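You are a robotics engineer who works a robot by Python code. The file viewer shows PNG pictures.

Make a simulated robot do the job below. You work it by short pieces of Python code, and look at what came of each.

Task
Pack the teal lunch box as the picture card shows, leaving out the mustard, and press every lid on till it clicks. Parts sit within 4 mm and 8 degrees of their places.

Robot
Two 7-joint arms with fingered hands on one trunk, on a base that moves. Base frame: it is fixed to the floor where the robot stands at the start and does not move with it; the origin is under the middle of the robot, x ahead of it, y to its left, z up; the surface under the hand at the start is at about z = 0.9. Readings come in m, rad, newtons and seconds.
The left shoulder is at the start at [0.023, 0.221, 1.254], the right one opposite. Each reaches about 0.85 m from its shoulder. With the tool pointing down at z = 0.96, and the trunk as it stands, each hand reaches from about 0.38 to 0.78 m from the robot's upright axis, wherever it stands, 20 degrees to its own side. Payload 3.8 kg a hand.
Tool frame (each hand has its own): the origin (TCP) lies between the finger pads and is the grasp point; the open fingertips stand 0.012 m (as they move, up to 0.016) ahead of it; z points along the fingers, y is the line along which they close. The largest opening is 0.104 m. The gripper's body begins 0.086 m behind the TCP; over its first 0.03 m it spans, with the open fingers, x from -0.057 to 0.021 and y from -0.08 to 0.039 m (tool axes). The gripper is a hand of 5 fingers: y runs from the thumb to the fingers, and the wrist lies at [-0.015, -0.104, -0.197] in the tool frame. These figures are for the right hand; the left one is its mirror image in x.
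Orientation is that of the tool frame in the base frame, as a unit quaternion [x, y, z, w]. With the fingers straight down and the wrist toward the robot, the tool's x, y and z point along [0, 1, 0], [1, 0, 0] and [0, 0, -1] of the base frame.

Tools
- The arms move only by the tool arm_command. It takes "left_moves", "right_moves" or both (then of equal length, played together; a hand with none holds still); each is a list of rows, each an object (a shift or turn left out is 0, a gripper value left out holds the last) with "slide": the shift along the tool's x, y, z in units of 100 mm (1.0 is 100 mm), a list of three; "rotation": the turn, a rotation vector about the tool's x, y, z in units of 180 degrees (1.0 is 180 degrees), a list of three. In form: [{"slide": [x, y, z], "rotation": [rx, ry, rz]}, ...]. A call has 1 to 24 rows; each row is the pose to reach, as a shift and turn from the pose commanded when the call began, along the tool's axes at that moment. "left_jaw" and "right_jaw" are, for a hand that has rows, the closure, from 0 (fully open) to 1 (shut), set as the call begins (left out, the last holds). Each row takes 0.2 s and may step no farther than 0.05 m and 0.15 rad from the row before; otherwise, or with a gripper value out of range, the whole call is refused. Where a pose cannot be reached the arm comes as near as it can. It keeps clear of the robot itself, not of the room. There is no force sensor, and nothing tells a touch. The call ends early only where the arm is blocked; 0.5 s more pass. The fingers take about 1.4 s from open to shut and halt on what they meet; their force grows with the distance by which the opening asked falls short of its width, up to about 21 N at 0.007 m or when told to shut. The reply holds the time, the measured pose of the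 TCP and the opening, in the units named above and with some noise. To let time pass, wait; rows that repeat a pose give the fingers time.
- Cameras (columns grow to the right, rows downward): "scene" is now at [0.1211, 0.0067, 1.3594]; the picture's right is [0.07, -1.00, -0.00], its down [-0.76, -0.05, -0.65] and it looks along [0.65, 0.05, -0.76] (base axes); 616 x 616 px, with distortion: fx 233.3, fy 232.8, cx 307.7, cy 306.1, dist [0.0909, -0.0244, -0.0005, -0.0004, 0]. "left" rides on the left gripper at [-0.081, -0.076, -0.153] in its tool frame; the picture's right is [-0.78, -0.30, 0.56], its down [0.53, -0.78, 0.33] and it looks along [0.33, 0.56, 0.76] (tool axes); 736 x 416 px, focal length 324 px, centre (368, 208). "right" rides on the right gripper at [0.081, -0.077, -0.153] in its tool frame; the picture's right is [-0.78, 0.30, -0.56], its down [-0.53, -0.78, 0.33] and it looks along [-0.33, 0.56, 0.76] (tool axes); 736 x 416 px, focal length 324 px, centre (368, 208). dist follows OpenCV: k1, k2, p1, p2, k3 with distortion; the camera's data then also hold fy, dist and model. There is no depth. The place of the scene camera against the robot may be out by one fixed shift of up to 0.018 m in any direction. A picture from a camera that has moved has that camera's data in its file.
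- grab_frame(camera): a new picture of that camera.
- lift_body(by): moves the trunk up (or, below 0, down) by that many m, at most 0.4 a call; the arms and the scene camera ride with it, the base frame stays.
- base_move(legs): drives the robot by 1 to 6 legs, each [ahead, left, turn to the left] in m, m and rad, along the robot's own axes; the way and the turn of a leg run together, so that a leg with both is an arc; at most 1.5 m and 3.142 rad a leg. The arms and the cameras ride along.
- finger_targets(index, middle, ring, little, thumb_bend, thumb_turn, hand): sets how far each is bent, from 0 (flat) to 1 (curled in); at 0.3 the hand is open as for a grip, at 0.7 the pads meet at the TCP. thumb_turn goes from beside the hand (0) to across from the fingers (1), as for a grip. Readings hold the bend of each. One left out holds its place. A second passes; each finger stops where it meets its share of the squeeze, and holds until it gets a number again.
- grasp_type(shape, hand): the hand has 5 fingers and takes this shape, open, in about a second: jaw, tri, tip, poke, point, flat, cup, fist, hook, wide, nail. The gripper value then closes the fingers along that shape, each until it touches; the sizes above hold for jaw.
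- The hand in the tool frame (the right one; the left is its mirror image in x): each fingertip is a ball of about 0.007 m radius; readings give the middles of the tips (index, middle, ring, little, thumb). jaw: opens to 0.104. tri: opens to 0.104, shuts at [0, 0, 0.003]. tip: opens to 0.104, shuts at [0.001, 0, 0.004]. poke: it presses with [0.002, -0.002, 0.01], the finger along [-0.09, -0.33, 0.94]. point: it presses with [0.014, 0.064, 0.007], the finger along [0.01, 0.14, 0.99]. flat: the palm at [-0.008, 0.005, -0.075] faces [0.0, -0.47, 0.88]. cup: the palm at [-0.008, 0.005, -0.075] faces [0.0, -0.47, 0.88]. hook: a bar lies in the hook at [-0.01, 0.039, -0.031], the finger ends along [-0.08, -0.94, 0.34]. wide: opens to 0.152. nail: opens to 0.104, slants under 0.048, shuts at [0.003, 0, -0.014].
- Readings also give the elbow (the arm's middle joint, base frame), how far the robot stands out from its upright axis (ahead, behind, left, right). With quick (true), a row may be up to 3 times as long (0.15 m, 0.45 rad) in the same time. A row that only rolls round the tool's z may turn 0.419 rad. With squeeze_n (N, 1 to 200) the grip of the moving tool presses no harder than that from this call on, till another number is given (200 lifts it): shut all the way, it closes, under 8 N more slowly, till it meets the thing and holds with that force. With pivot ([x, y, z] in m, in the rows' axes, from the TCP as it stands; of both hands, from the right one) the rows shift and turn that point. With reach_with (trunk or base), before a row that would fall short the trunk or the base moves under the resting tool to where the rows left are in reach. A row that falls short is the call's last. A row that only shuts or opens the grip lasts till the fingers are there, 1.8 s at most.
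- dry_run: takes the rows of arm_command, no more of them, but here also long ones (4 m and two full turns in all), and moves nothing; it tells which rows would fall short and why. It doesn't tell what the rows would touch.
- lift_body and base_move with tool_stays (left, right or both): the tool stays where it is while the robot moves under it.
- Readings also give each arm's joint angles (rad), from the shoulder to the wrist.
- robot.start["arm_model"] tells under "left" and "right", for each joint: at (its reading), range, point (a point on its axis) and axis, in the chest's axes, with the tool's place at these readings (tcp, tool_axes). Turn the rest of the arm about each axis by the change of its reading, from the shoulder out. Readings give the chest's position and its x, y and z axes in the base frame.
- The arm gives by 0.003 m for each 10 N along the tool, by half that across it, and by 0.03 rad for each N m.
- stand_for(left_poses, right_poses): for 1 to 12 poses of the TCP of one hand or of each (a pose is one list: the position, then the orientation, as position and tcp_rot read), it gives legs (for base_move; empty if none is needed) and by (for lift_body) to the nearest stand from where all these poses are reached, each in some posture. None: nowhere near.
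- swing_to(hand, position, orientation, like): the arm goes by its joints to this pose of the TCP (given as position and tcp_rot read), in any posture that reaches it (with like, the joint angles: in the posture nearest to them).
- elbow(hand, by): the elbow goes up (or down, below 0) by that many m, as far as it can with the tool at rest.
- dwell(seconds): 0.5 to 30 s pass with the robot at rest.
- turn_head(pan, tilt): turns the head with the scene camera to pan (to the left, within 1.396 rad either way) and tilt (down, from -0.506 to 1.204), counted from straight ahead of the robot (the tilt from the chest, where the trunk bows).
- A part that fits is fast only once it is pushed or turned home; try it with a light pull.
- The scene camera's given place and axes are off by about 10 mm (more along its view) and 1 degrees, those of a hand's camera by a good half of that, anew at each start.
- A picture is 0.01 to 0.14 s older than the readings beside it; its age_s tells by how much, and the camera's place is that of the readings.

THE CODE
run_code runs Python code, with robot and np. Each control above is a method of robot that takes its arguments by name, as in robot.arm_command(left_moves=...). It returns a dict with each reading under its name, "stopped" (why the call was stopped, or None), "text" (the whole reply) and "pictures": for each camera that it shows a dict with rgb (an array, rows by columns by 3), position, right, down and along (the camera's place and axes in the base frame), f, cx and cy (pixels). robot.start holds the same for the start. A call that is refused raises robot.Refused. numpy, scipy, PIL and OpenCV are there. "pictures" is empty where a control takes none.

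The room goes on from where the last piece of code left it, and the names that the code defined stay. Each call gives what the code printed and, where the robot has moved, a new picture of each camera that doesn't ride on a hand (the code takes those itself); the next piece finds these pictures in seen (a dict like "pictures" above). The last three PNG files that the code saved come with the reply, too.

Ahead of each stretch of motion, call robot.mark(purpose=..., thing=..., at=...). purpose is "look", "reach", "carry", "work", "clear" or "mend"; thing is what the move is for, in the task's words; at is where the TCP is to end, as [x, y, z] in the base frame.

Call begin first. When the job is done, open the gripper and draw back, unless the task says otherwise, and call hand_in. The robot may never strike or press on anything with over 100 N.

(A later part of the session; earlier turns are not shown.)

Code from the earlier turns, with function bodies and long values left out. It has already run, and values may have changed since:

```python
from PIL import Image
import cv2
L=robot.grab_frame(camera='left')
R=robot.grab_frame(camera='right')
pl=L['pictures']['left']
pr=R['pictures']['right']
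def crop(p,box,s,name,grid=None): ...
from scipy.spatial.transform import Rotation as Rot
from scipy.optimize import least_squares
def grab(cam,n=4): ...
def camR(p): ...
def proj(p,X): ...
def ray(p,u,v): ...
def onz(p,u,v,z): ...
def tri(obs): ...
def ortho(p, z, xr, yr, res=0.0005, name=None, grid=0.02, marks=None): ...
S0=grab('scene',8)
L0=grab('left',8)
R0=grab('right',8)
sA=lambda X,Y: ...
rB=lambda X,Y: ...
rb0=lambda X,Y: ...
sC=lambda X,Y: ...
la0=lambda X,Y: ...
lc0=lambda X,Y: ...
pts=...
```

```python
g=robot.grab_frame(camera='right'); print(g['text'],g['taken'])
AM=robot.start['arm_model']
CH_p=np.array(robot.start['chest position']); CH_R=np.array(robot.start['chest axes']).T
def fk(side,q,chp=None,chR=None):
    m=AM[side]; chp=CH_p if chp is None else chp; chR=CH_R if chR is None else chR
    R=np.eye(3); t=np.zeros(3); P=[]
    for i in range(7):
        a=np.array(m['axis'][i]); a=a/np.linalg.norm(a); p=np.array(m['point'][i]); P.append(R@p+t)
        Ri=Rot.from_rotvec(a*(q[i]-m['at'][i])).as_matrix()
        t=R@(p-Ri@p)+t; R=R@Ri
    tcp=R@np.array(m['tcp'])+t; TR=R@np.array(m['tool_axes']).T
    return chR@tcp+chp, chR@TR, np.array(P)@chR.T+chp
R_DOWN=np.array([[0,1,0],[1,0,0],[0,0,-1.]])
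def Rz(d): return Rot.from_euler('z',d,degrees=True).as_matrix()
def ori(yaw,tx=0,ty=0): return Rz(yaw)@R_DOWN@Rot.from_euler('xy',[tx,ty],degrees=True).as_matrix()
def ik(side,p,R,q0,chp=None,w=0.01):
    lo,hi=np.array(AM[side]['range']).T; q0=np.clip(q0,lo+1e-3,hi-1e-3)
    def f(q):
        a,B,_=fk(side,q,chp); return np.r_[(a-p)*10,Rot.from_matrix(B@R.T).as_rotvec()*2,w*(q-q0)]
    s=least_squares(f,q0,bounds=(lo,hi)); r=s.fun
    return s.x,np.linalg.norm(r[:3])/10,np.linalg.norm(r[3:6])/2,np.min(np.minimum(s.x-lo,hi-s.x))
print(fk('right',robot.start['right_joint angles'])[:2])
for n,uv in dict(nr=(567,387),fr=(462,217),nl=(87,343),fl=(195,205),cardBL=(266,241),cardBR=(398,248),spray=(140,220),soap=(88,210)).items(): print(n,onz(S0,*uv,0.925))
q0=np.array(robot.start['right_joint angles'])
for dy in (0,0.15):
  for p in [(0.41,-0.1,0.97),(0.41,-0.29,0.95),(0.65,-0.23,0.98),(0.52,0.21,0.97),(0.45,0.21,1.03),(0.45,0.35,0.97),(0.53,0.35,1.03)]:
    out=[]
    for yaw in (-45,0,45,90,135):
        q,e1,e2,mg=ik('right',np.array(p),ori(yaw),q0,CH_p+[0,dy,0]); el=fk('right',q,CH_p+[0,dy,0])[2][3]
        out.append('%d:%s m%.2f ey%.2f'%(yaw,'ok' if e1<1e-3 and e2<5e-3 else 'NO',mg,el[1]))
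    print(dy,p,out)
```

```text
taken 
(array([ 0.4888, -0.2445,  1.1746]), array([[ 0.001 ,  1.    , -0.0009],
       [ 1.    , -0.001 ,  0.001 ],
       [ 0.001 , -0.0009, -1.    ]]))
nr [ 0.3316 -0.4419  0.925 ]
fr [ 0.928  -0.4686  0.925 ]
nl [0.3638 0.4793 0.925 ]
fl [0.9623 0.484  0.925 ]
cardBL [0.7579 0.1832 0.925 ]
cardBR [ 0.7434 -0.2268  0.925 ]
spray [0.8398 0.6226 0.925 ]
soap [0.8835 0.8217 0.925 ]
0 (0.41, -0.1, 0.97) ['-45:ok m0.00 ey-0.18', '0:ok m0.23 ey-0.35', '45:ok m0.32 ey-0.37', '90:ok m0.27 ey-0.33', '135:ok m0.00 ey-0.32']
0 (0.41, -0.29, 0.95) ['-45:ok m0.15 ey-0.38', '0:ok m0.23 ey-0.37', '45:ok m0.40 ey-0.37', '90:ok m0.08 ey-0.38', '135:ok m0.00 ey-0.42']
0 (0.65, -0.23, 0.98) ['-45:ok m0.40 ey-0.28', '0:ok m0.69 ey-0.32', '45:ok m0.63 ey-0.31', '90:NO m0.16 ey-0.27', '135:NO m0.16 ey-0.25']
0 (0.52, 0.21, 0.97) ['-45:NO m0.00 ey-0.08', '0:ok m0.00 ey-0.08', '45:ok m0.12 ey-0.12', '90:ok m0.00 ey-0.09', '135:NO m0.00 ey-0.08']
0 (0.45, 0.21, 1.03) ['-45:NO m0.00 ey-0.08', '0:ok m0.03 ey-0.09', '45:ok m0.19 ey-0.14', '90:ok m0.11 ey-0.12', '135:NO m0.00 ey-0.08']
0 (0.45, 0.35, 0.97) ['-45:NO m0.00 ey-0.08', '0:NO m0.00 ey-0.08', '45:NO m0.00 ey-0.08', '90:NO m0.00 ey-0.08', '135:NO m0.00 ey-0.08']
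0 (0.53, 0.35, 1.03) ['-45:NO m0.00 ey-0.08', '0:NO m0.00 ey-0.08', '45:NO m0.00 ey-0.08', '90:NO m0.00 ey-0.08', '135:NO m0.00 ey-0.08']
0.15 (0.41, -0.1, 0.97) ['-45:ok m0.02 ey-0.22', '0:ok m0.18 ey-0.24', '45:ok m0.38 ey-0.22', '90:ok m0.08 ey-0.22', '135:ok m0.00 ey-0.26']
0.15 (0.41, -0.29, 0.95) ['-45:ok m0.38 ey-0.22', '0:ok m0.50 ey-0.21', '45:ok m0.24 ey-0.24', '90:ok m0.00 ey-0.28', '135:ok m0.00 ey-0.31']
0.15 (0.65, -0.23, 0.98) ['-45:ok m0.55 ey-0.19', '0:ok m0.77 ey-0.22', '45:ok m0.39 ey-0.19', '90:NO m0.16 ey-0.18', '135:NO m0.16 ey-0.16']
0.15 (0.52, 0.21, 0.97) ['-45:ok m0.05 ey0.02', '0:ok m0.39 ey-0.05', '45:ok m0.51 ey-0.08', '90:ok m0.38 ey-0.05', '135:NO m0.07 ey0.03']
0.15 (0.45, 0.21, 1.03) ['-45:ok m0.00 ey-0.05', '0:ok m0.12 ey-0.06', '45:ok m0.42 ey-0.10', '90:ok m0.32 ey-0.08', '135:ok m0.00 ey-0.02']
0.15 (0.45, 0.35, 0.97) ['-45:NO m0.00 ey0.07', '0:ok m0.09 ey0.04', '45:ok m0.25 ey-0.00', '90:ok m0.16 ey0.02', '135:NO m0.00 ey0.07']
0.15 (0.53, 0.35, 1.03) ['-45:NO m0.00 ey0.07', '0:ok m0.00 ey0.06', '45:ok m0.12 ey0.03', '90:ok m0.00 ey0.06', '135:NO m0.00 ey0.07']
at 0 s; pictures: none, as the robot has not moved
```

```python
poses=[((0.41,-0.1,0.97),0),((0.41,-0.1,0.97),45),((0.41,-0.29,0.94),0),((0.41,-0.29,0.94),45),((0.41,-0.16,1.03),45),((0.65,-0.23,0.98),0),((0.65,-0.23,1.05),0),((0.57,-0.25,0.97),45),((0.48,-0.29,0.97),90),
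((0.52,0.21,0.97),45),((0.45,0.21,1.03),0),((0.45,0.21,1.03),90),((0.45,0.35,0.97),0),((0.45,0.35,1.03),45),((0.53,0.35,1.03),0),((0.53,0.35,1.03),45),((0.49,0.32,1.04),90),((0.49,0.32,0.97),90),((0.42,0,0.94),0)]
def best(p,R,chp):
    bb=None
    for qs in (q0,[0.9,0.3,-0.6,1.3,0.9,-1.3,0.4],[0.9,0.9,-0.8,1.6,1.2,-1.6,0.9]):
        lo,hi=np.array(AM['right']['range']).T
        def f(q):
            a,B,_=fk('right',q,chp); m=np.minimum(q-lo,hi-q); return np.r_[(a-p)*30,Rot.from_matrix(B@R.T).as_rotvec()*10,0.1*np.maximum(0,0.6-m)]
        s=least_squares(f,np.clip(qs,lo+.01,hi-.01),bounds=(lo,hi),max_nfev=40); mg=np.min(np.minimum(s.x-lo,hi-s.x)); e=np.linalg.norm(s.fun[:6])
        sc=mg if e<0.02 else -e
        if bb is None or sc>bb: bb=sc
        break
    return bb
for dz in (0,-0.08):
  for dx in (0,):
    for dy in (0.15,0.2,0.25,0.3):
        r=[best(np.array(p),ori(y),CH_p+[dx,dy,dz]) for p,y in poses]
        print(dx,dy,dz,np.round(r,2))
Q=lambda R:Rot.from_matrix(R).as_quat().round(4).tolist()
print(robot.stand_for(right_poses=[list(p)+Q(ori(y)) for p,y in [poses[i] for i in (0,2,5,6,7,8,10,11,12,14,15,16)]])['text'])
```

```text
0 0.15 0 [0.18 0.38 0.51 0.6  0.44 0.68 0.66 0.6  0.39 0.7  0.46 0.6  0.22 0.45 0.14 0.33 0.4  0.41 0.25]
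0 0.2 0 [0.22 0.46 0.6  0.6  0.55 0.71 0.6  0.58 0.33 0.74 0.45 0.6  0.39 0.56 0.33 0.46 0.54 0.56 0.24]
0 0.25 0 [ 0.29  0.56  0.6   0.6   0.6   0.76  0.64  0.54 -0.43  0.69  0.32  0.6   0.55  0.6   0.52  0.59  0.6   0.63  0.25]
0 0.3 0 [ 0.38  0.6   0.6   0.52  0.57  0.37  0.48 -0.48 -1.29  0.64  0.32  0.6   0.6   0.55  0.5   0.62  0.6   0.63  0.29]
0 0.15 -0.08 [0.13 0.34 0.44 0.6  0.45 0.63 0.59 0.6  0.36 0.6  0.38 0.6  0.23 0.45 0.14 0.34 0.43 0.4  0.18]
0 0.2 -0.08 [0.17 0.42 0.58 0.56 0.56 0.6  0.6  0.6  0.25 0.6  0.3  0.6  0.35 0.59 0.34 0.5  0.56 0.56 0.16]
0 0.25 -0.08 [ 0.24  0.52  0.6   0.6   0.59  0.63  0.6   0.5  -0.29  0.6   0.22  0.6   0.34  0.6   0.44  0.6   0.6   0.6   0.17]
0 0.3 -0.08 [ 0.34  0.6   0.6   0.52  0.54  0.48  0.37 -0.34 -1.16  0.6   0.23  0.58  0.3   0.6   0.37  0.6   0.6   0.6   0.21]
legs: [[0.0, 0.075, 0.0], [0.0, 0.0, 0.524]]
by: -0.3
at 0 s; pictures: scene
```

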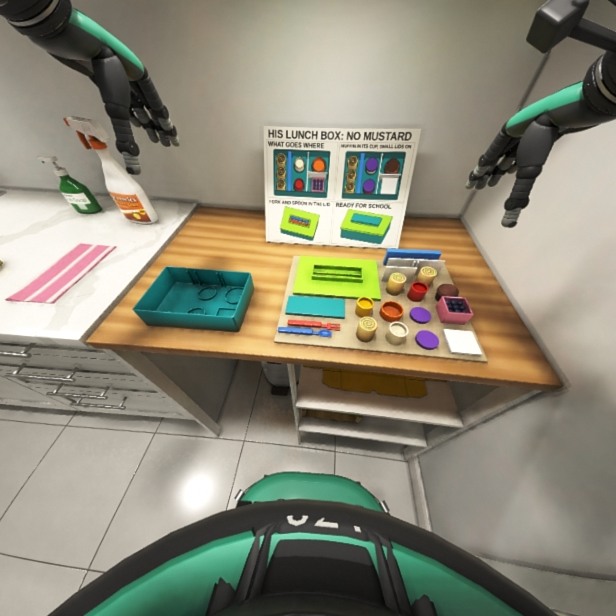

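```python
LOG=[]
robot.mark(purpose='reach',thing='lunch box parts',at=[0.49,-0.035,1.174])
r=robot.base_move(legs=[[0,0.21,0]]); print(r['text']); LOG.append(r); last=r
S1=grab('scene',6); L1=grab('left',6); R1=grab('right',6)
for q in (S1,L1,R1): print({k:v for k,v in q.items() if k!='rgb'})
Image.fromarray(np.vstack([L1['rgb'],R1['rgb']])).resize((1104,1248),Image.BICUBIC).save('h.png')
```

```text
time: 2.2
left_position: [0.5124, 0.4683, 1.2243]
left_tcp_rot: [0.707, 0.708, -0.001, 0.001]
left_grip_width: 0.1035
left_shape: jaw
left_bend: [0.3, 0.3, 0.3, 0.3, 0.3, 0.97]
left_fingertips: [[-0.0064, 0.0582, 0.003], [0.0113, 0.0587, 0.0038], [0.0284, 0.0599, -0.0005], [0.0431, 0.0567, -0.019], [0.0004, -0.0587, 0.0008]]
left_joint angles: [1.15, 0.749, -0.422, 1.85, 0.897, -1.906, 0.527]
left_elbow: [0.2328, 0.62, 1.1775]
right_position: [0.4891, -0.0334, 1.1748]
right_tcp_rot: [0.706, 0.708, -0.001, 0.0]
right_grip_width: 0.1039
right_shape: jaw
right_bend: [0.3, 0.3, 0.3, 0.3, 0.3, 0.97]
right_fingertips: [[0.0063, 0.0581, 0.0038], [-0.011, 0.0593, 0.0035], [-0.0276, 0.0593, -0.0005], [-0.0431, 0.0569, -0.0194], [0.0008, -0.059, 0.0023]]
right_joint angles: [0.876, 0.567, -0.202, 2.014, 0.658, -2.005, 0.438]
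right_elbow: [0.2257, -0.165, 1.1062]
trunk travel left (down, up): [-0.326, 0.13]
robot x, y, heading: [-0.0034, 0.2082, 0.003]
stands out: [0.587, 0.316, 0.492, 0.446]
chest position: [-0.0145, 0.2101, 1.2569]
chest axes: [[0.9989, 0.0013, -0.0464], [-0.0014, 1.0, -0.0014], [0.0464, 0.0014, 0.9989]]
head pan, tilt: [0.066, 0.815]
{'position': array([0.121 , 0.2173, 1.3594]), 'right': array([ 0.067 , -0.9978, -0.0017]), 'down': array([-0.7574, -0.0498, -0.651 ]), 'along': array([ 0.6495,  0.0449, -0.7591]), 'f': 233.3, 'cx': 307.7, 'cy': 306.1, 'fy': 232.8, 'dist': array([ 0.0909, -0.0244, -0.0005, -0.0004,  0.    ]), 'model': 'radial', 'age_s': 0.03, 'spread': array([0., 0., 0.]), 'cam': 'scene'}
{'position': array([0.4349, 0.3859, 1.3762]), 'right': array([-0.2943, -0.7776, -0.5557]), 'down': array([-0.7777,  0.5328, -0.3337]), 'along': array([ 0.5555,  0.3339, -0.7615]), 'f': 323.7, 'cx': 368.0, 'cy': 208.0, 'age_s': 0.046, 'spread': array([0., 0., 0.]), 'cam': 'left'}
{'position': array([0.4132, 0.049 , 1.3285]), 'right': array([ 0.2987, -0.774 ,  0.5583]), 'down': array([-0.7753, -0.538 , -0.3309]), 'along': array([ 0.5565, -0.334 , -0.7607]), 'f': 323.7, 'cx': 368.0, 'cy': 208.0, 'age_s': 0.03, 'spread': array([0., 0., 0.]), 'cam': 'right'}
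at 2 s; pictures: scene, h.png
```

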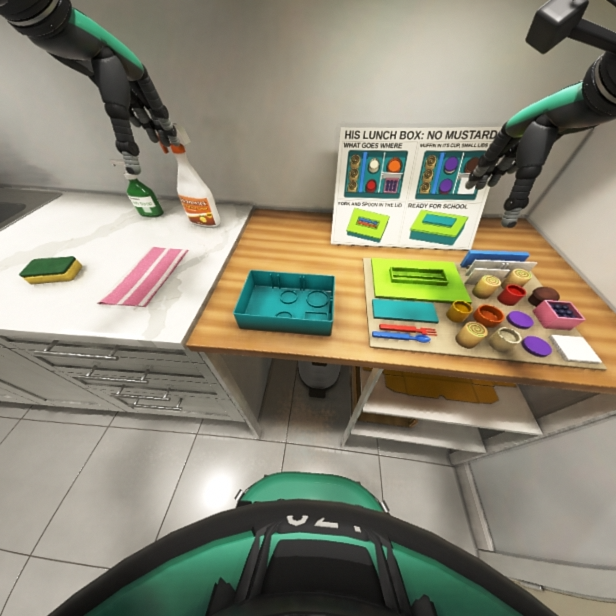

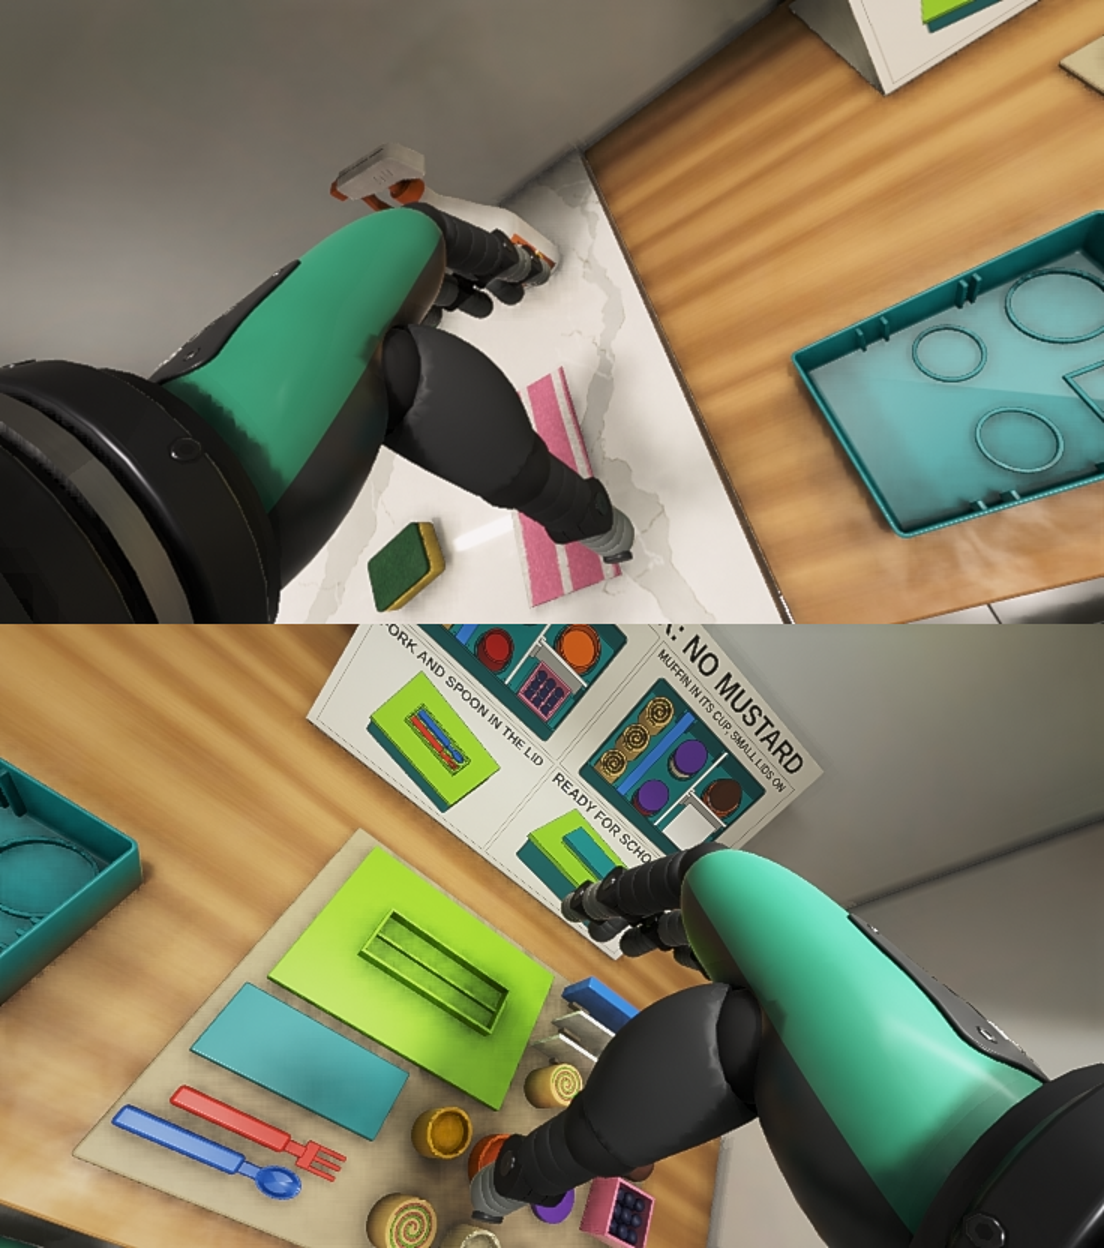

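```python
ortho(L0,0.925,(0.40,0.58),(0.16,0.41),0.0002,'a.png',0.01)
crop(R1,(210,0,560,200),4,'b.png',20)
crop(R1,(60,230,330,416),5,'c.png',20)
```

```text
at 2 s; pictures: a.png, b.png, c.png
```

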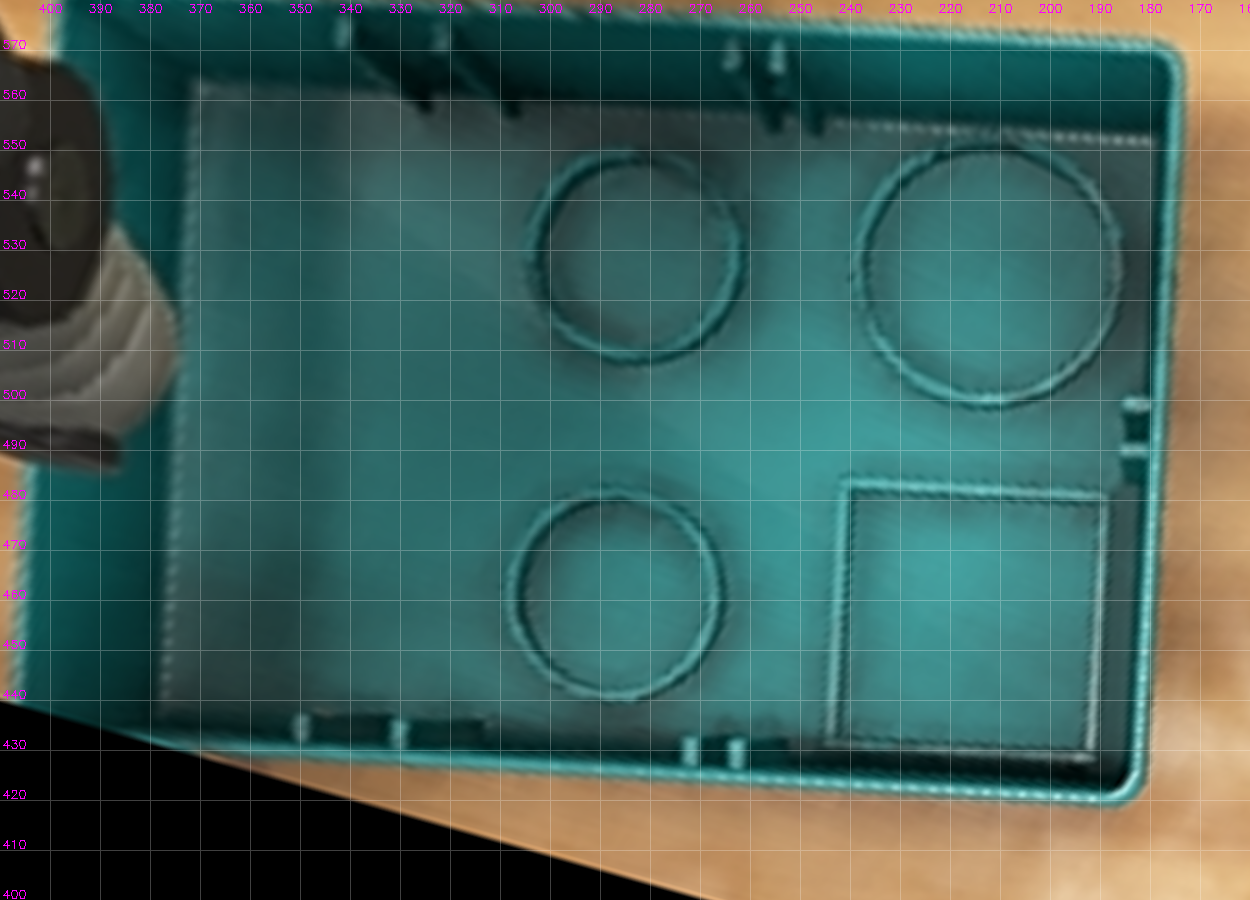

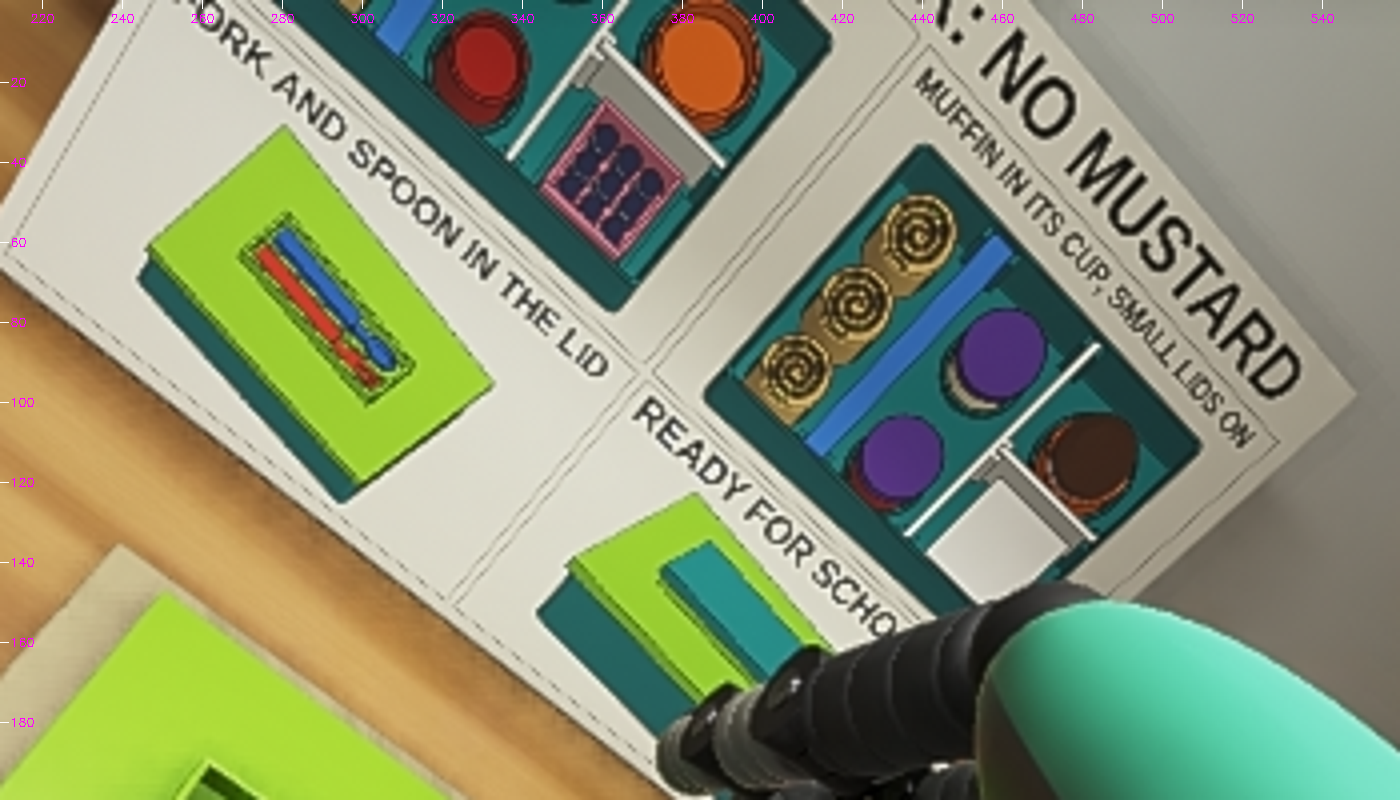

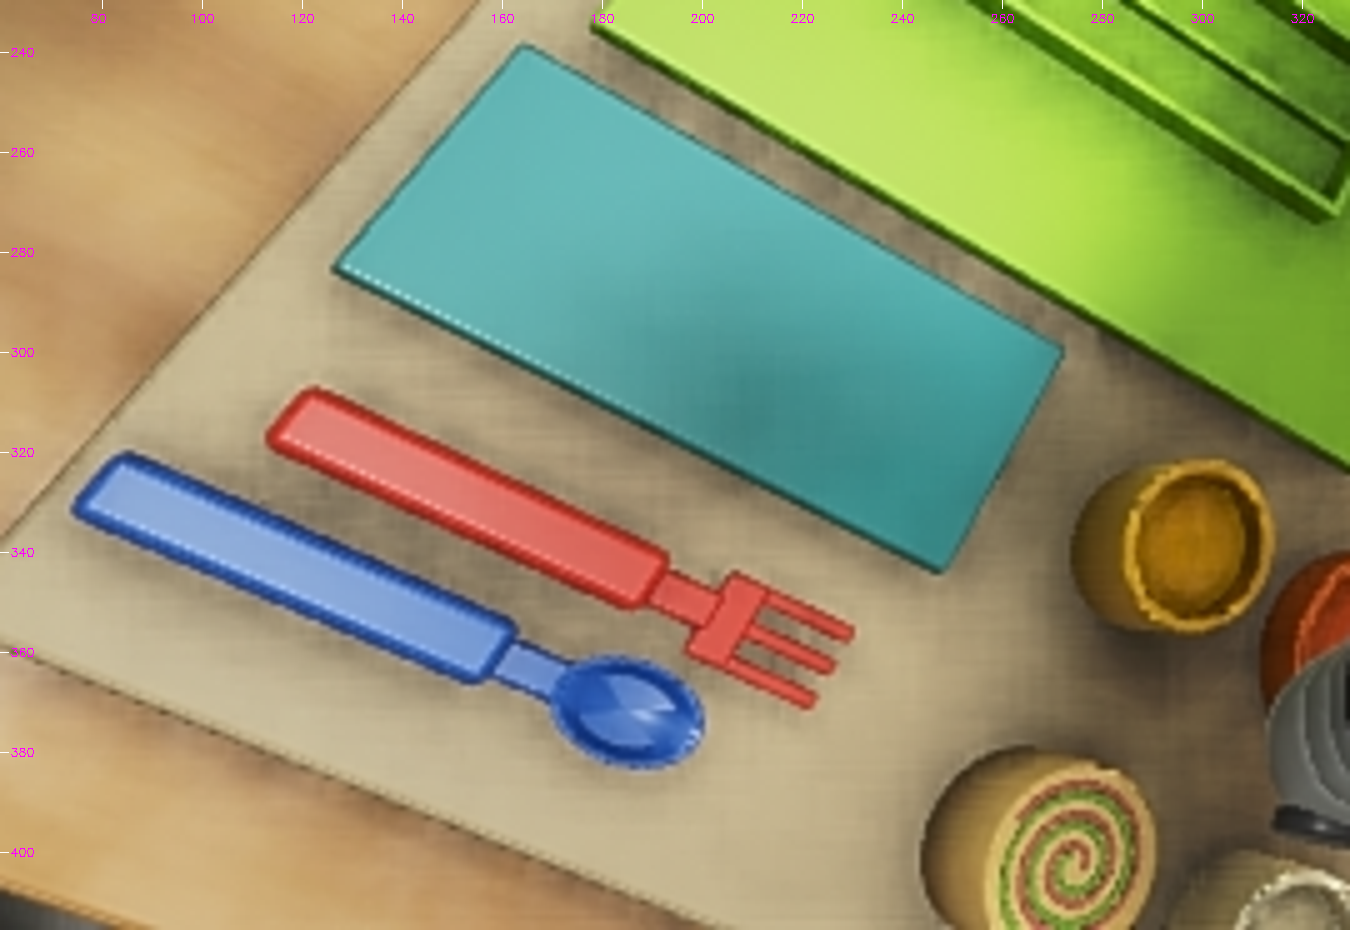

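```python
def tool_of(r,side): return np.array(r[side+'_position']),Rot.from_quat(r[side+'_tcp_rot']).as_matrix()
def orth(M):
    u,s,vt=np.linalg.svd(M); return u@vt
# nominal mounts from the two views each
MOUNT={}
for side,views in (('left',[(L0,robot.start),(L1,LOG[0])]),('right',[(R0,robot.start),(R1,LOG[0])])):
    ts=[];Rs=[]
    for p,r in views:
        a,B=tool_of(r,side); ts.append(B.T@(p['position']-a)); Rs.append(B.T@camR(p))
    print(side,np.array(ts),orth(np.mean(Rs,0)).T)
    MOUNT[side]=(np.mean(ts,0),orth(np.mean(Rs,0)))
def vcam(side,p,R):
    t,M=MOUNT[side]; C=R@M
    return dict(position=p+R@t,right=C[:,0],down=C[:,1],along=C[:,2],f=323.7,cx=368.,cy=208.)
CH1=np.array([-0.0165,0.21,1.2555])
boxpts=np.array([[x,y,z] for x in (0.42,0.565) for y in (0.17,0.385) for z in (0.93,1.0)])
hp=np.array([[-0.006,0.066,0.01],[0.043,0.066,-0.01],[0,-0.068,0.01],[-0.024,0.06,-0.04],[-0.11,-0.07,-0.153],[-0.03,0,-0.1],[0.015,-0.104,-0.197]])
qL=np.array(LOG[0]['left_joint angles'])
def cost(x):
    p=x[:3]; R=Rot.from_rotvec(x[3:]).as_matrix()@R_DOWN; c=vcam('left',p,R); uv=proj(c,boxpts); H=hp@R.T+p
    return np.r_[np.maximum(0,uv[:,0]-725)*.2,np.maximum(0,435-uv[:,0])*.2,np.maximum(0,10-uv[:,1])*.2,np.maximum(0,uv[:,1]-405)*.2,np.maximum(0,0.50-H[:,1])*500,np.maximum(0,1.0-H[:,2])*500,
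      (c['position']-[0.49,0.51,1.19])*60,x[3:]*1.5]
s=least_squares(cost,np.r_[0.55,0.55,1.1,0,0,-0.5]); pLo=s.x[:3]; RLo=Rot.from_rotvec(s.x[3:]).as_matrix()@R_DOWN
c=vcam('left',pLo,RLo); print(s.x,c['position'],proj(c,boxpts).round(0).tolist(),hp@RLo.T+pLo)
q,e1,e2,mg=ik('left',pLo,RLo,qL,CH1); print(q,e1,e2,mg,fk('left',q,CH1)[2])
print(tri([(S0,135,210),(S1,199,212)]),tri([(S0,68,120),(S1,164,130)]),tri([(S0,567,387),(S0,567,387.1),(S1,700,380)]) if 0 else '')
```

```text
left [[-0.0816 -0.0753 -0.1526]
 [-0.0827 -0.0776 -0.1517]] [[-0.7752 -0.2957  0.5583]
 [ 0.5353 -0.7767  0.3319]
 [ 0.3354  0.5562  0.7604]]
right [[ 0.0839 -0.0781 -0.154 ]
 [ 0.0824 -0.0759 -0.1537]] [[-0.7755  0.2968 -0.5572]
 [-0.5357 -0.7764  0.3321]
 [-0.334   0.556   0.7611]]
[ 0.4377  0.5081  1.0545 -0.5723  0.6857  0.254 ] [0.493  0.5255 1.2344] [[647.0, 179.0], [726.0, 179.0], [467.0, 223.0], [508.0, 234.0], [632.0, 44.0], [712.0, 10.0], [442.0, 77.0], [479.0, 48.0]] [[0.4845 0.4998 1.0071]
 [0.4753 0.5514 0.9995]
 [0.3814 0.4998 1.093 ]
 [0.5134 0.5136 1.05  ]
 [0.5094 0.5035 1.2422]
 [0.5022 0.541  1.1297]
 [0.4568 0.6297 1.2407]]
[ 0.618   0.7415 -0.0534  1.5904  1.2716 -2.0014  0.7216] 3.0250069876438224e-06 1.9164975997973577e-05 0.005712610761967163 [[0.0232 0.3621 1.254 ]
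 [0.0232 0.4311 1.254 ]
 [0.0581 0.4903 1.1996]
 [0.165  0.6272 1.0879]
 [0.2667 0.6416 1.1247]
 [0.4566 0.6298 1.2411]
 [0.4585 0.6058 1.1916]]
(array([0.8549, 0.6308, 0.9539]), [[-0.2, -0.8], [0.1, 0.8]]) (array([0.7659, 0.586 , 1.1995]), [[1.1, 2.7], [-0.7, -2.7]])
at 2 s; pictures: none, as the robot has not moved
```

```python
CMD={'left':[np.array([0.5112,0.4672,1.2230]),R_DOWN.copy()],'right':[np.array([0.4892,-0.0339,1.1748]),R_DOWN.copy()]}
HIST=[]
def path_rows(p0,R0,wps,vmax=0.04,wmax=0.12,blend=0.03,n=None,vend=None):
    # smooth path through waypoints with rounded corners, eased ends
    P=[np.array(p0)]+[np.array(w[0],float) for w in wps]; Rs=[R0]+[w[1] for w in wps]
    rv=[Rot.from_matrix(R@R0.T).as_rotvec() for R in Rs]
    Xs=np.array([np.r_[p,r*(vmax/wmax)] for p,r in zip(P,rv)])
    pts=[Xs[0]]
    for i in range(1,len(Xs)-1):
        a,b,c=Xs[i-1],Xs[i],Xs[i+1]; la=np.linalg.norm(b-a); lc=np.linalg.norm(c-b)
        bl=blend[i-1] if isinstance(blend,(list,tuple)) else blend
        d=min(bl,la*.5,lc*.5)
        if d<1e-5: pts.append(b); continue
        s=b+(a-b)*d/la; e=b+(c-b)*d/lc
        for t in np.linspace(0,1,9): pts.append((1-t)**2*s+2*t*(1-t)*b+t*t*e)
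    pts.append(Xs[-1]); pts=np.array(pts); D=np.diff(pts,axis=0)
    seg=np.maximum(np.linalg.norm(D[:,:3],axis=1),np.linalg.norm(D[:,3:],axis=1))+1e-12; S=np.r_[0,np.cumsum(seg)]; Lt=S[-1]
    def prof(n):
        w=np.array([min(1,(i+0.8)/2.3,(n-1-i+0.6)/2.8) for i in range(n)]); return w/w.sum()
    if n is None:
        n=1
        while prof(n).max()*Lt>vmax: n+=1
    ss=np.cumsum(prof(n))*Lt; out=[]
    for s in ss:
        x=np.array([np.interp(s,S,pts[:,k]) for k in range(6)])
        out.append((x[:3],Rot.from_rotvec(x[3:]*wmax/vmax).as_matrix()@R0))
    out[-1]=(P[-1],Rs[-1]); return out
def torows(side,poses):
    p0,R0=CMD[side]
    return [{'slide':(R0.T@(p-p0)*10).tolist(),'rotation':(Rot.from_matrix(R0.T@R).as_rotvec()/np.pi).tolist()} for p,R in poses]
def rep(r,side='right'):
    a,B=tool_of(r,side); p,R=CMD[side]
    print(side,'t',r['time'],'stopped',r['stopped'],'pos',a,'err mm',((a-p)*1000).round(1),'deg',np.degrees(Rot.from_matrix(B@R.T).as_rotvec()).round(2),'w',r[side+'_grip_width'],'q',r[side+'_joint angles'])
def send(right=None,left=None,**kw):
    global last
    if right is not None: kw['right_moves']=torows('right',right)
    if left is not None: kw['left_moves']=torows('left',left)
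    r=robot.arm_command(**kw); last=r
    for s,ps_ in (('right',right),('left',left)):
        if ps_ is not None: CMD[s]=[np.array(ps_[-1][0]),np.array(ps_[-1][1])]; rep(r,s)
    HIST.append((r['time'],{s:(CMD[s][0].copy(),CMD[s][1].copy()) for s in CMD},{k:v for k,v in r.items() if k!='pictures'}))
    if r['stopped']: print(r['text'])
    return r
def plan(wps,side='right',**kw): return path_rows(*CMD[side],wps,**kw)
def dry(right=None,left=None):
    kw={}
    if right is not None: kw['right_moves']=torows('right',right)
    if left is not None: kw['left_moves']=torows('left',left)
    return robot.dry_run(**kw)['text']
def fing(r=None,side='right'):
    r=r or last; print(r[side+'_shape'],r[side+'_bend'],(np.array(r[side+'_fingertips'])*1000).round(1).tolist())
pa=plan([((0.412,-0.097,1.035),ori(45))]); pb=plan([(pLo+[0,0.005,0.005],RLo)],'left')
n=max(len(pa),len(pb)); pa=plan([((0.412,-0.097,1.035),ori(45))],n=n); pb=plan([(pLo+[0,0.005,0.005],RLo)],'left',n=n)
print(n,dry(pa,pb))
robot.mark(purpose='reach',thing='wrap',at=[0.412,-0.097,1.035])
r=robot.grasp_type(shape='tri',hand='right'); last=r; fing()
R1b=grab('right',2); S1b=grab('scene',4)
crop(S1b,(440,0,616,250),4,'a.png',20); crop(R1b,(250,100,736,416),2,'b.png',20)
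```

```text
10 every row is in reach
left fingertips at the last pose, as now bent (base frame): [[0.481, 0.508, 1.023], [0.475, 0.521, 1.014], [0.471, 0.538, 1.009], [0.473, 0.561, 1.017], [0.392, 0.509, 1.098]]
right fingertips at the last pose, as now bent (base frame): [[0.449, -0.053, 1.032], [0.462, -0.064, 1.031], [0.474, -0.076, 1.035], [0.483, -0.088, 1.054], [0.371, -0.14, 1.033]]
tri [0.31, 0.3, 0.93, 0.92, 0.3, 0.97] [[9.7, 58.4, 3.3], [-8.6, 59.7, 4.1], [-25.1, -7.7, -50.6], [-36.1, -10.9, -54.3], [0.8, -59.0, 2.3]]
at 3 s; pictures: scene, a.png, b.png
```

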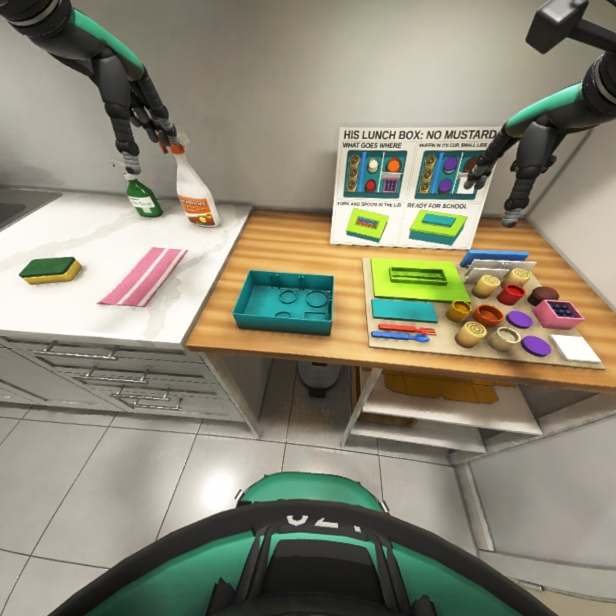

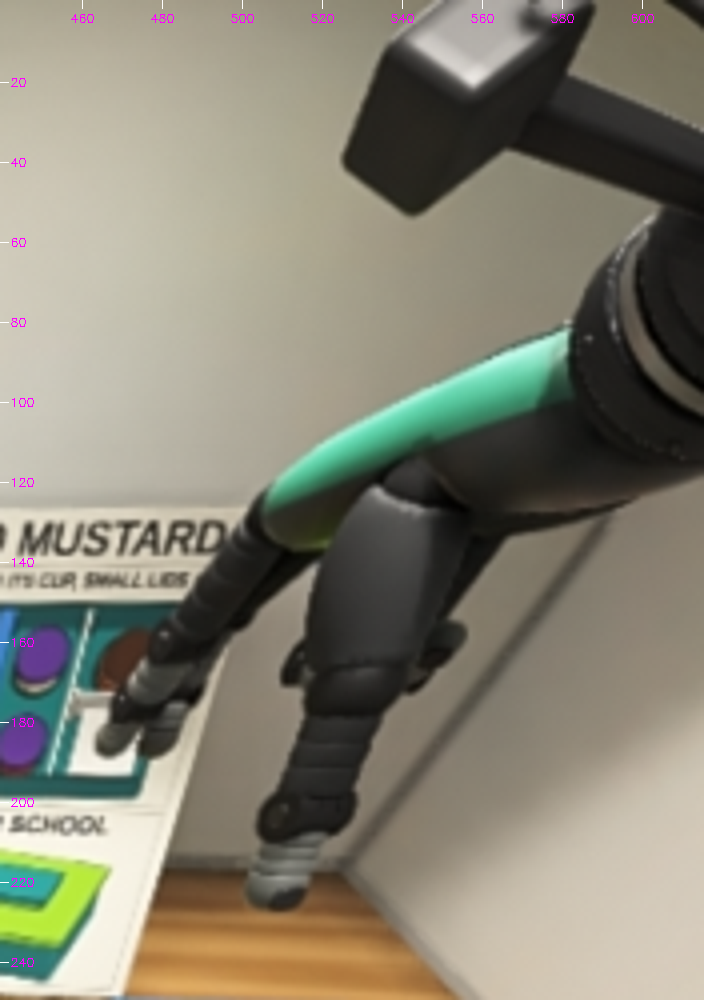

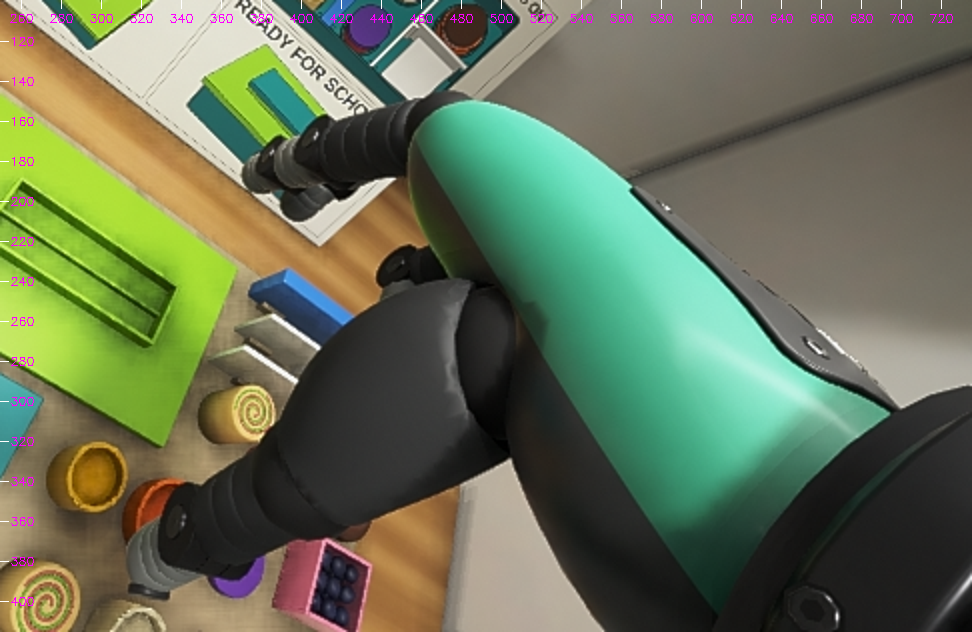

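```python
r=send(pa,pb,right_jaw=0.47); fing()
S2=grab('scene',4); L2=grab('left',6); R2=grab('right',6)
Image.fromarray(np.vstack([L2['rgb'],R2['rgb']])).resize((1104,1248),Image.BICUBIC).save('h.png')
print(r['chest position'],r['chest axes'])
```

```text
right t 5.7 stopped None pos [ 0.413  -0.0974  1.036 ] err mm [ 1.  -0.4  1. ] deg [ 0.17 -0.19  0.33] w 0.0544 q [0.127, 0.86, 0.234, 2.072, 1.309, -1.55, -0.426]
left t 5.7 stopped None pos [0.4385 0.5114 1.0598] err mm [ 0.8 -1.7  0.3] deg [-0.06  0.12  0.05] w 0.1035 q [0.761, 1.065, -0.443, 1.583, 1.616, -1.728, 0.757]
tri [0.49, 0.49, 0.95, 0.96, 0.5, 1.0] [[8.5, 35.0, 4.1], [-7.3, 34.2, 3.4], [-25.3, -7.8, -54.2], [-36.2, -7.9, -62.4], [0.0, -35.3, 3.1]]
[-0.0169, 0.2075, 1.2541] [[0.9989, 0.0012, -0.0467], [-0.0012, 1.0, 0.0001], [0.0467, 0.0, 0.9989]]
at 6 s; pictures: scene, h.png
```

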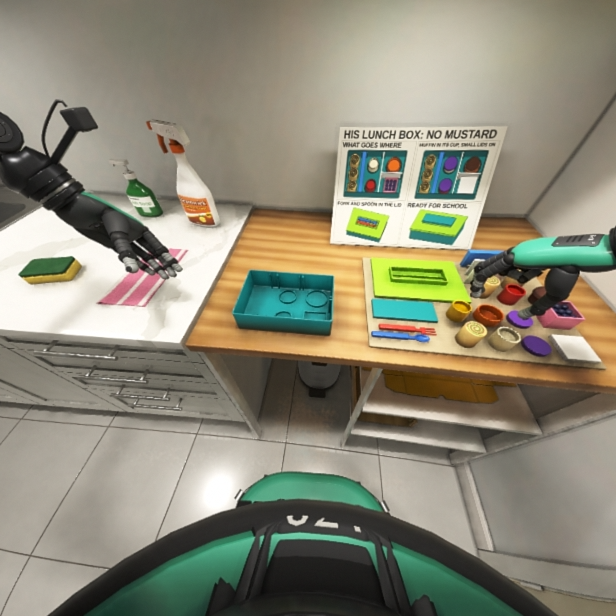

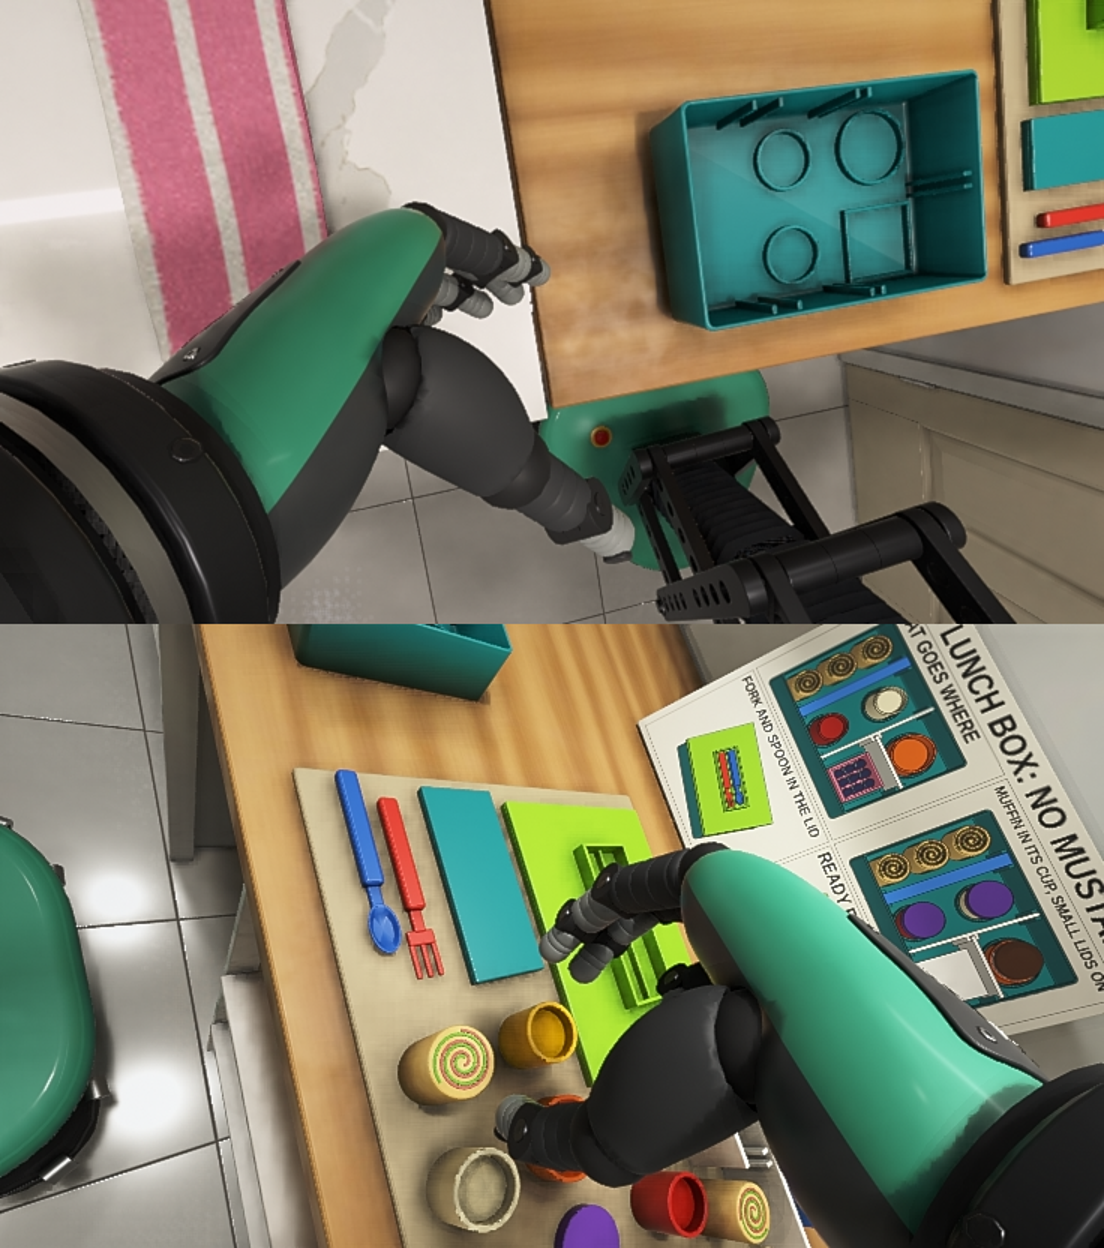

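```python
V={'S0':S0,'S1':S1,'L0':L0,'L1':L1,'L2':L2,'R0':R0,'R1':R1,'R2':R2}
nm={id(v):k for k,v in V.items()}
OB={k:[(nm[id(p)],u,v) for p,u,v in o] for k,o in pts.items()}
def add(view,f,d):
    for k,xy in d.items(): OB.setdefault(k,[]).append((view,*f(*xy)))
t15=lambda X,Y:(X/1.5-.5,Y/1.5-.5); b15=lambda X,Y:(X/1.5-.5,(Y-624)/1.5-.5)
add('L2',t15,dict(boxFL=(682,101),boxFR=(976,70),boxNR=(987,278),boxNL=(707,329),ringF=(782,160),ringN=(790,254),ringC=(868,147),sqFL=(841,210),covFL=(1031,121),covNL=(1037,191),lidNL=(1041,103),matNL=(1007,284)))
add('R2',b15,dict(matNL=(293,769),matFL=(632,795),lidNL=(507,801),covNL=(424,787),covFL=(489,792),covNR=(477,982),covFR=(543,968),w1=(464,1059),must=(549,1032),mayo=(487,1186),red=(688,1204),w2=(752,1211),cardBL=(638,722),boxFR=(511,645),trayNL=(583,845),trayFL=(622,845)))
add('L1',t15,dict(boxFL=(792,356),boxNL=(901,535),boxFR=(1100,212),ringF=(949,352),ringN=(1019,440),sqFL=(1063,377),cardBL=(886,94),matFL=(1059,66)))
add('R1',b15,dict(matFL=(360,828),matNL=(73,1154),lidFL=(378,847),lidFR=(553,977),lidNR=(500,1106),lidNL=(268,976),trayFL=(393,909),trayFR=(509,992),trayNR=(492,1032),trayNL=(361,952),covFL=(247,982),covFR=(409,1074),covNR=(373,1140),covNL=(190,1049),cardBL=(306,719),cardBR=(617,959),w1=(412,1230),w2=(568,1085),must=(451,1132),boxFR=(135,842)))
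add('L0',lc0,dict(cardBL=(575,882))); add('L0',la0,dict(ringN=(709,806),ringC=(874,348))); add('R0',rb0,dict(cardBR=(640,85)))
add('S0',sA,dict(cardBL=(36,40),cardBR=(830,82),matNL=(84,640),lidNL=(198,346),covFL=(175,367),covNL=(152,467))); add('S0',sC,dict(boxNL=(75,542)))
add('S1',lambda x,y:(x,y),dict(boxFL=(249,269),boxFR=(335,275),boxNR=(333,321),boxNL=(233,313),cardBL=(331.5,243)))
def corrected(p,c,d=None):
    Rn=camR(p); C=Rn@Rot.from_rotvec(c[3:]).as_matrix(); pos=p['position']+Rn@c[:3]
    if d is not None: C=C@Rot.from_rotvec(d[3:]).as_matrix(); pos=pos+d[:3]
    q=dict(p); q.update(position=pos,right=C[:,0],down=C[:,1],along=C[:,2]); return q
cams=['scene','left','right']; vk=list(V); pk=list(OB)
X0=np.array([tri([(V[a],u,v) for a,u,v in OB[k]])[0] for k in pk])
def unpack(x):
    return dict(zip(cams,x[:18].reshape(3,6))),dict(zip(vk,x[18:18+6*len(vk)].reshape(-1,6))),dict(zip(pk,x[18+6*len(vk):].reshape(-1,3)))
def res(x):
    c,d,X=unpack(x); VV={k:corrected(V[k],c[V[k]['cam']],d[k]) for k in vk}; out=[]
    for a in vk:
        o=[(X[k],u,v) for k in pk for b,u,v in OB[k] if b==a]
        out.append(((proj(VV[a],[i[0] for i in o])-np.array([i[1:] for i in o]))/0.6).ravel())
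    for k in cams: out.append(c[k]/(np.r_[[.008]*3,[.012]*3]*(1 if k=='scene' else .55)))
    for k in vk: out.append(d[k]/np.r_[[.0007]*3,[.0015]*3])
    for gp in (['boxFL','boxFR','boxNR','boxNL'],['lidFL','lidFR','lidNR','lidNL'],['matFL','matNL'],['w1','w2','w3'],['red','mayo','must'],['ringF','ringN','ringC','sqFL'],['covFL','covFR','covNL','covNR'],['pl1','pl2']):
        z=np.array([X[k][2] for k in gp]); out.append((z-z.mean())/0.0003)
    return np.concatenate(out)
s=least_squares(res,np.r_[np.zeros(18+6*len(vk)),X0.ravel()],loss='soft_l1',x_scale=0.001)
cc,dd,XX=unpack(s.x); print(s.cost,len(s.fun)); sd=np.sqrt(np.diag(np.linalg.inv(s.jac.T@s.jac)))
for i,k in enumerate(cams): print(k,cc[k][:3]*1000,np.degrees(cc[k][3:]),'+-',sd[6*i:6*i+3]*1000)
for k in pk: print(k,(XX[k]*1000).round(1),end='; ')
```

```text
241.69660758168195 392
scene [-0.513   8.5933 10.0993] [-0.163   0.3144  0.6203] +- [2.7136 2.8772 2.5513]
left [-3.1126  1.6066 -6.4143] [-0.475  -0.2591 -0.4751] +- [2.7292 2.6038 2.1185]
right [-1.7439 -2.4901  5.7875] [-0.7305  0.635  -0.0676] +- [1.5201 2.0065 2.1099]
lidFL [684.6  63.  915. ]; matFL [698.6  85.2 903.1]; lidFR [ 671.2 -157.2  915. ]; lidNR [ 523.1 -148.9  915. ]; trayFL [630.8  21.7 927. ]; trayFR [ 623.7 -111.2  926. ]; trayNR [ 574.8 -108.3  930.8]; trayNL [581.6  24.2 928.7]; covFR [515.2 -60.5 914. ]; covNR [460.4 -58.1 913.9]; w1 [415.7 -99.8 953.7]; w2 [ 559.2 -187.9  953.7]; w3 [ 584.9 -264.6  953.7]; red [ 540.2 -237.2  940.4]; mayo [ 412.9 -162.5  940.5]; must [ 483.  -103.   940.4]; cup [ 479.9 -165.8  927.3]; pl1 [ 476.6 -231.6  915.1]; pl2 [ 409.  -228.2  915.1]; muf [ 535.6 -299.4  938.2]; tubFL [ 509.3 -277.4  942.4]; tubFR [ 506.6 -324.8  944.7]; tubNR [ 458.  -322.5  944.9]; tubNL [ 460.9 -274.8  942.8]; wlFL [ 437.3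 -269.3  915.1]; wlFR [ 434.6 -324.4  917.3]; iceFL [ 673.1 -179.2  955. ]; iceFR [ 667.4 -314.8  952.7]; ldL [ 630.7 -175.8  953.8]; ldR [ 623.2 -312.7  954.6]; sdL [ 596.6 -162.3  954.8]; sdR [ 592.6 -237.6  955.7]; boxFL [567.2 389.  956.3]; boxFR [557.2 178.9 956.4]; boxNR [416.3 184.1 956.4]; floorFL [562.2 384.5 907.1]; ringF [527.9 291.1 904. ]; sqFL [481.2 247.1 903.9]; boxNL [426.3 395.3 956.3]; ringN [455.7 294.6 903.9]; ringC [525.2 217.2 903.9]; covFL [521.7  79.6 913.9]; covNL [466.8  82.1 914.2]; lidNL [533.3  70.8 915.1]; matNL [392.1  99.3 902.9]; cardBL [770.8 181.2 901.3]; cardBR [ 749.9 -236.8  901.9];
at 6 s; pictures: none, as the robot has not moved
```

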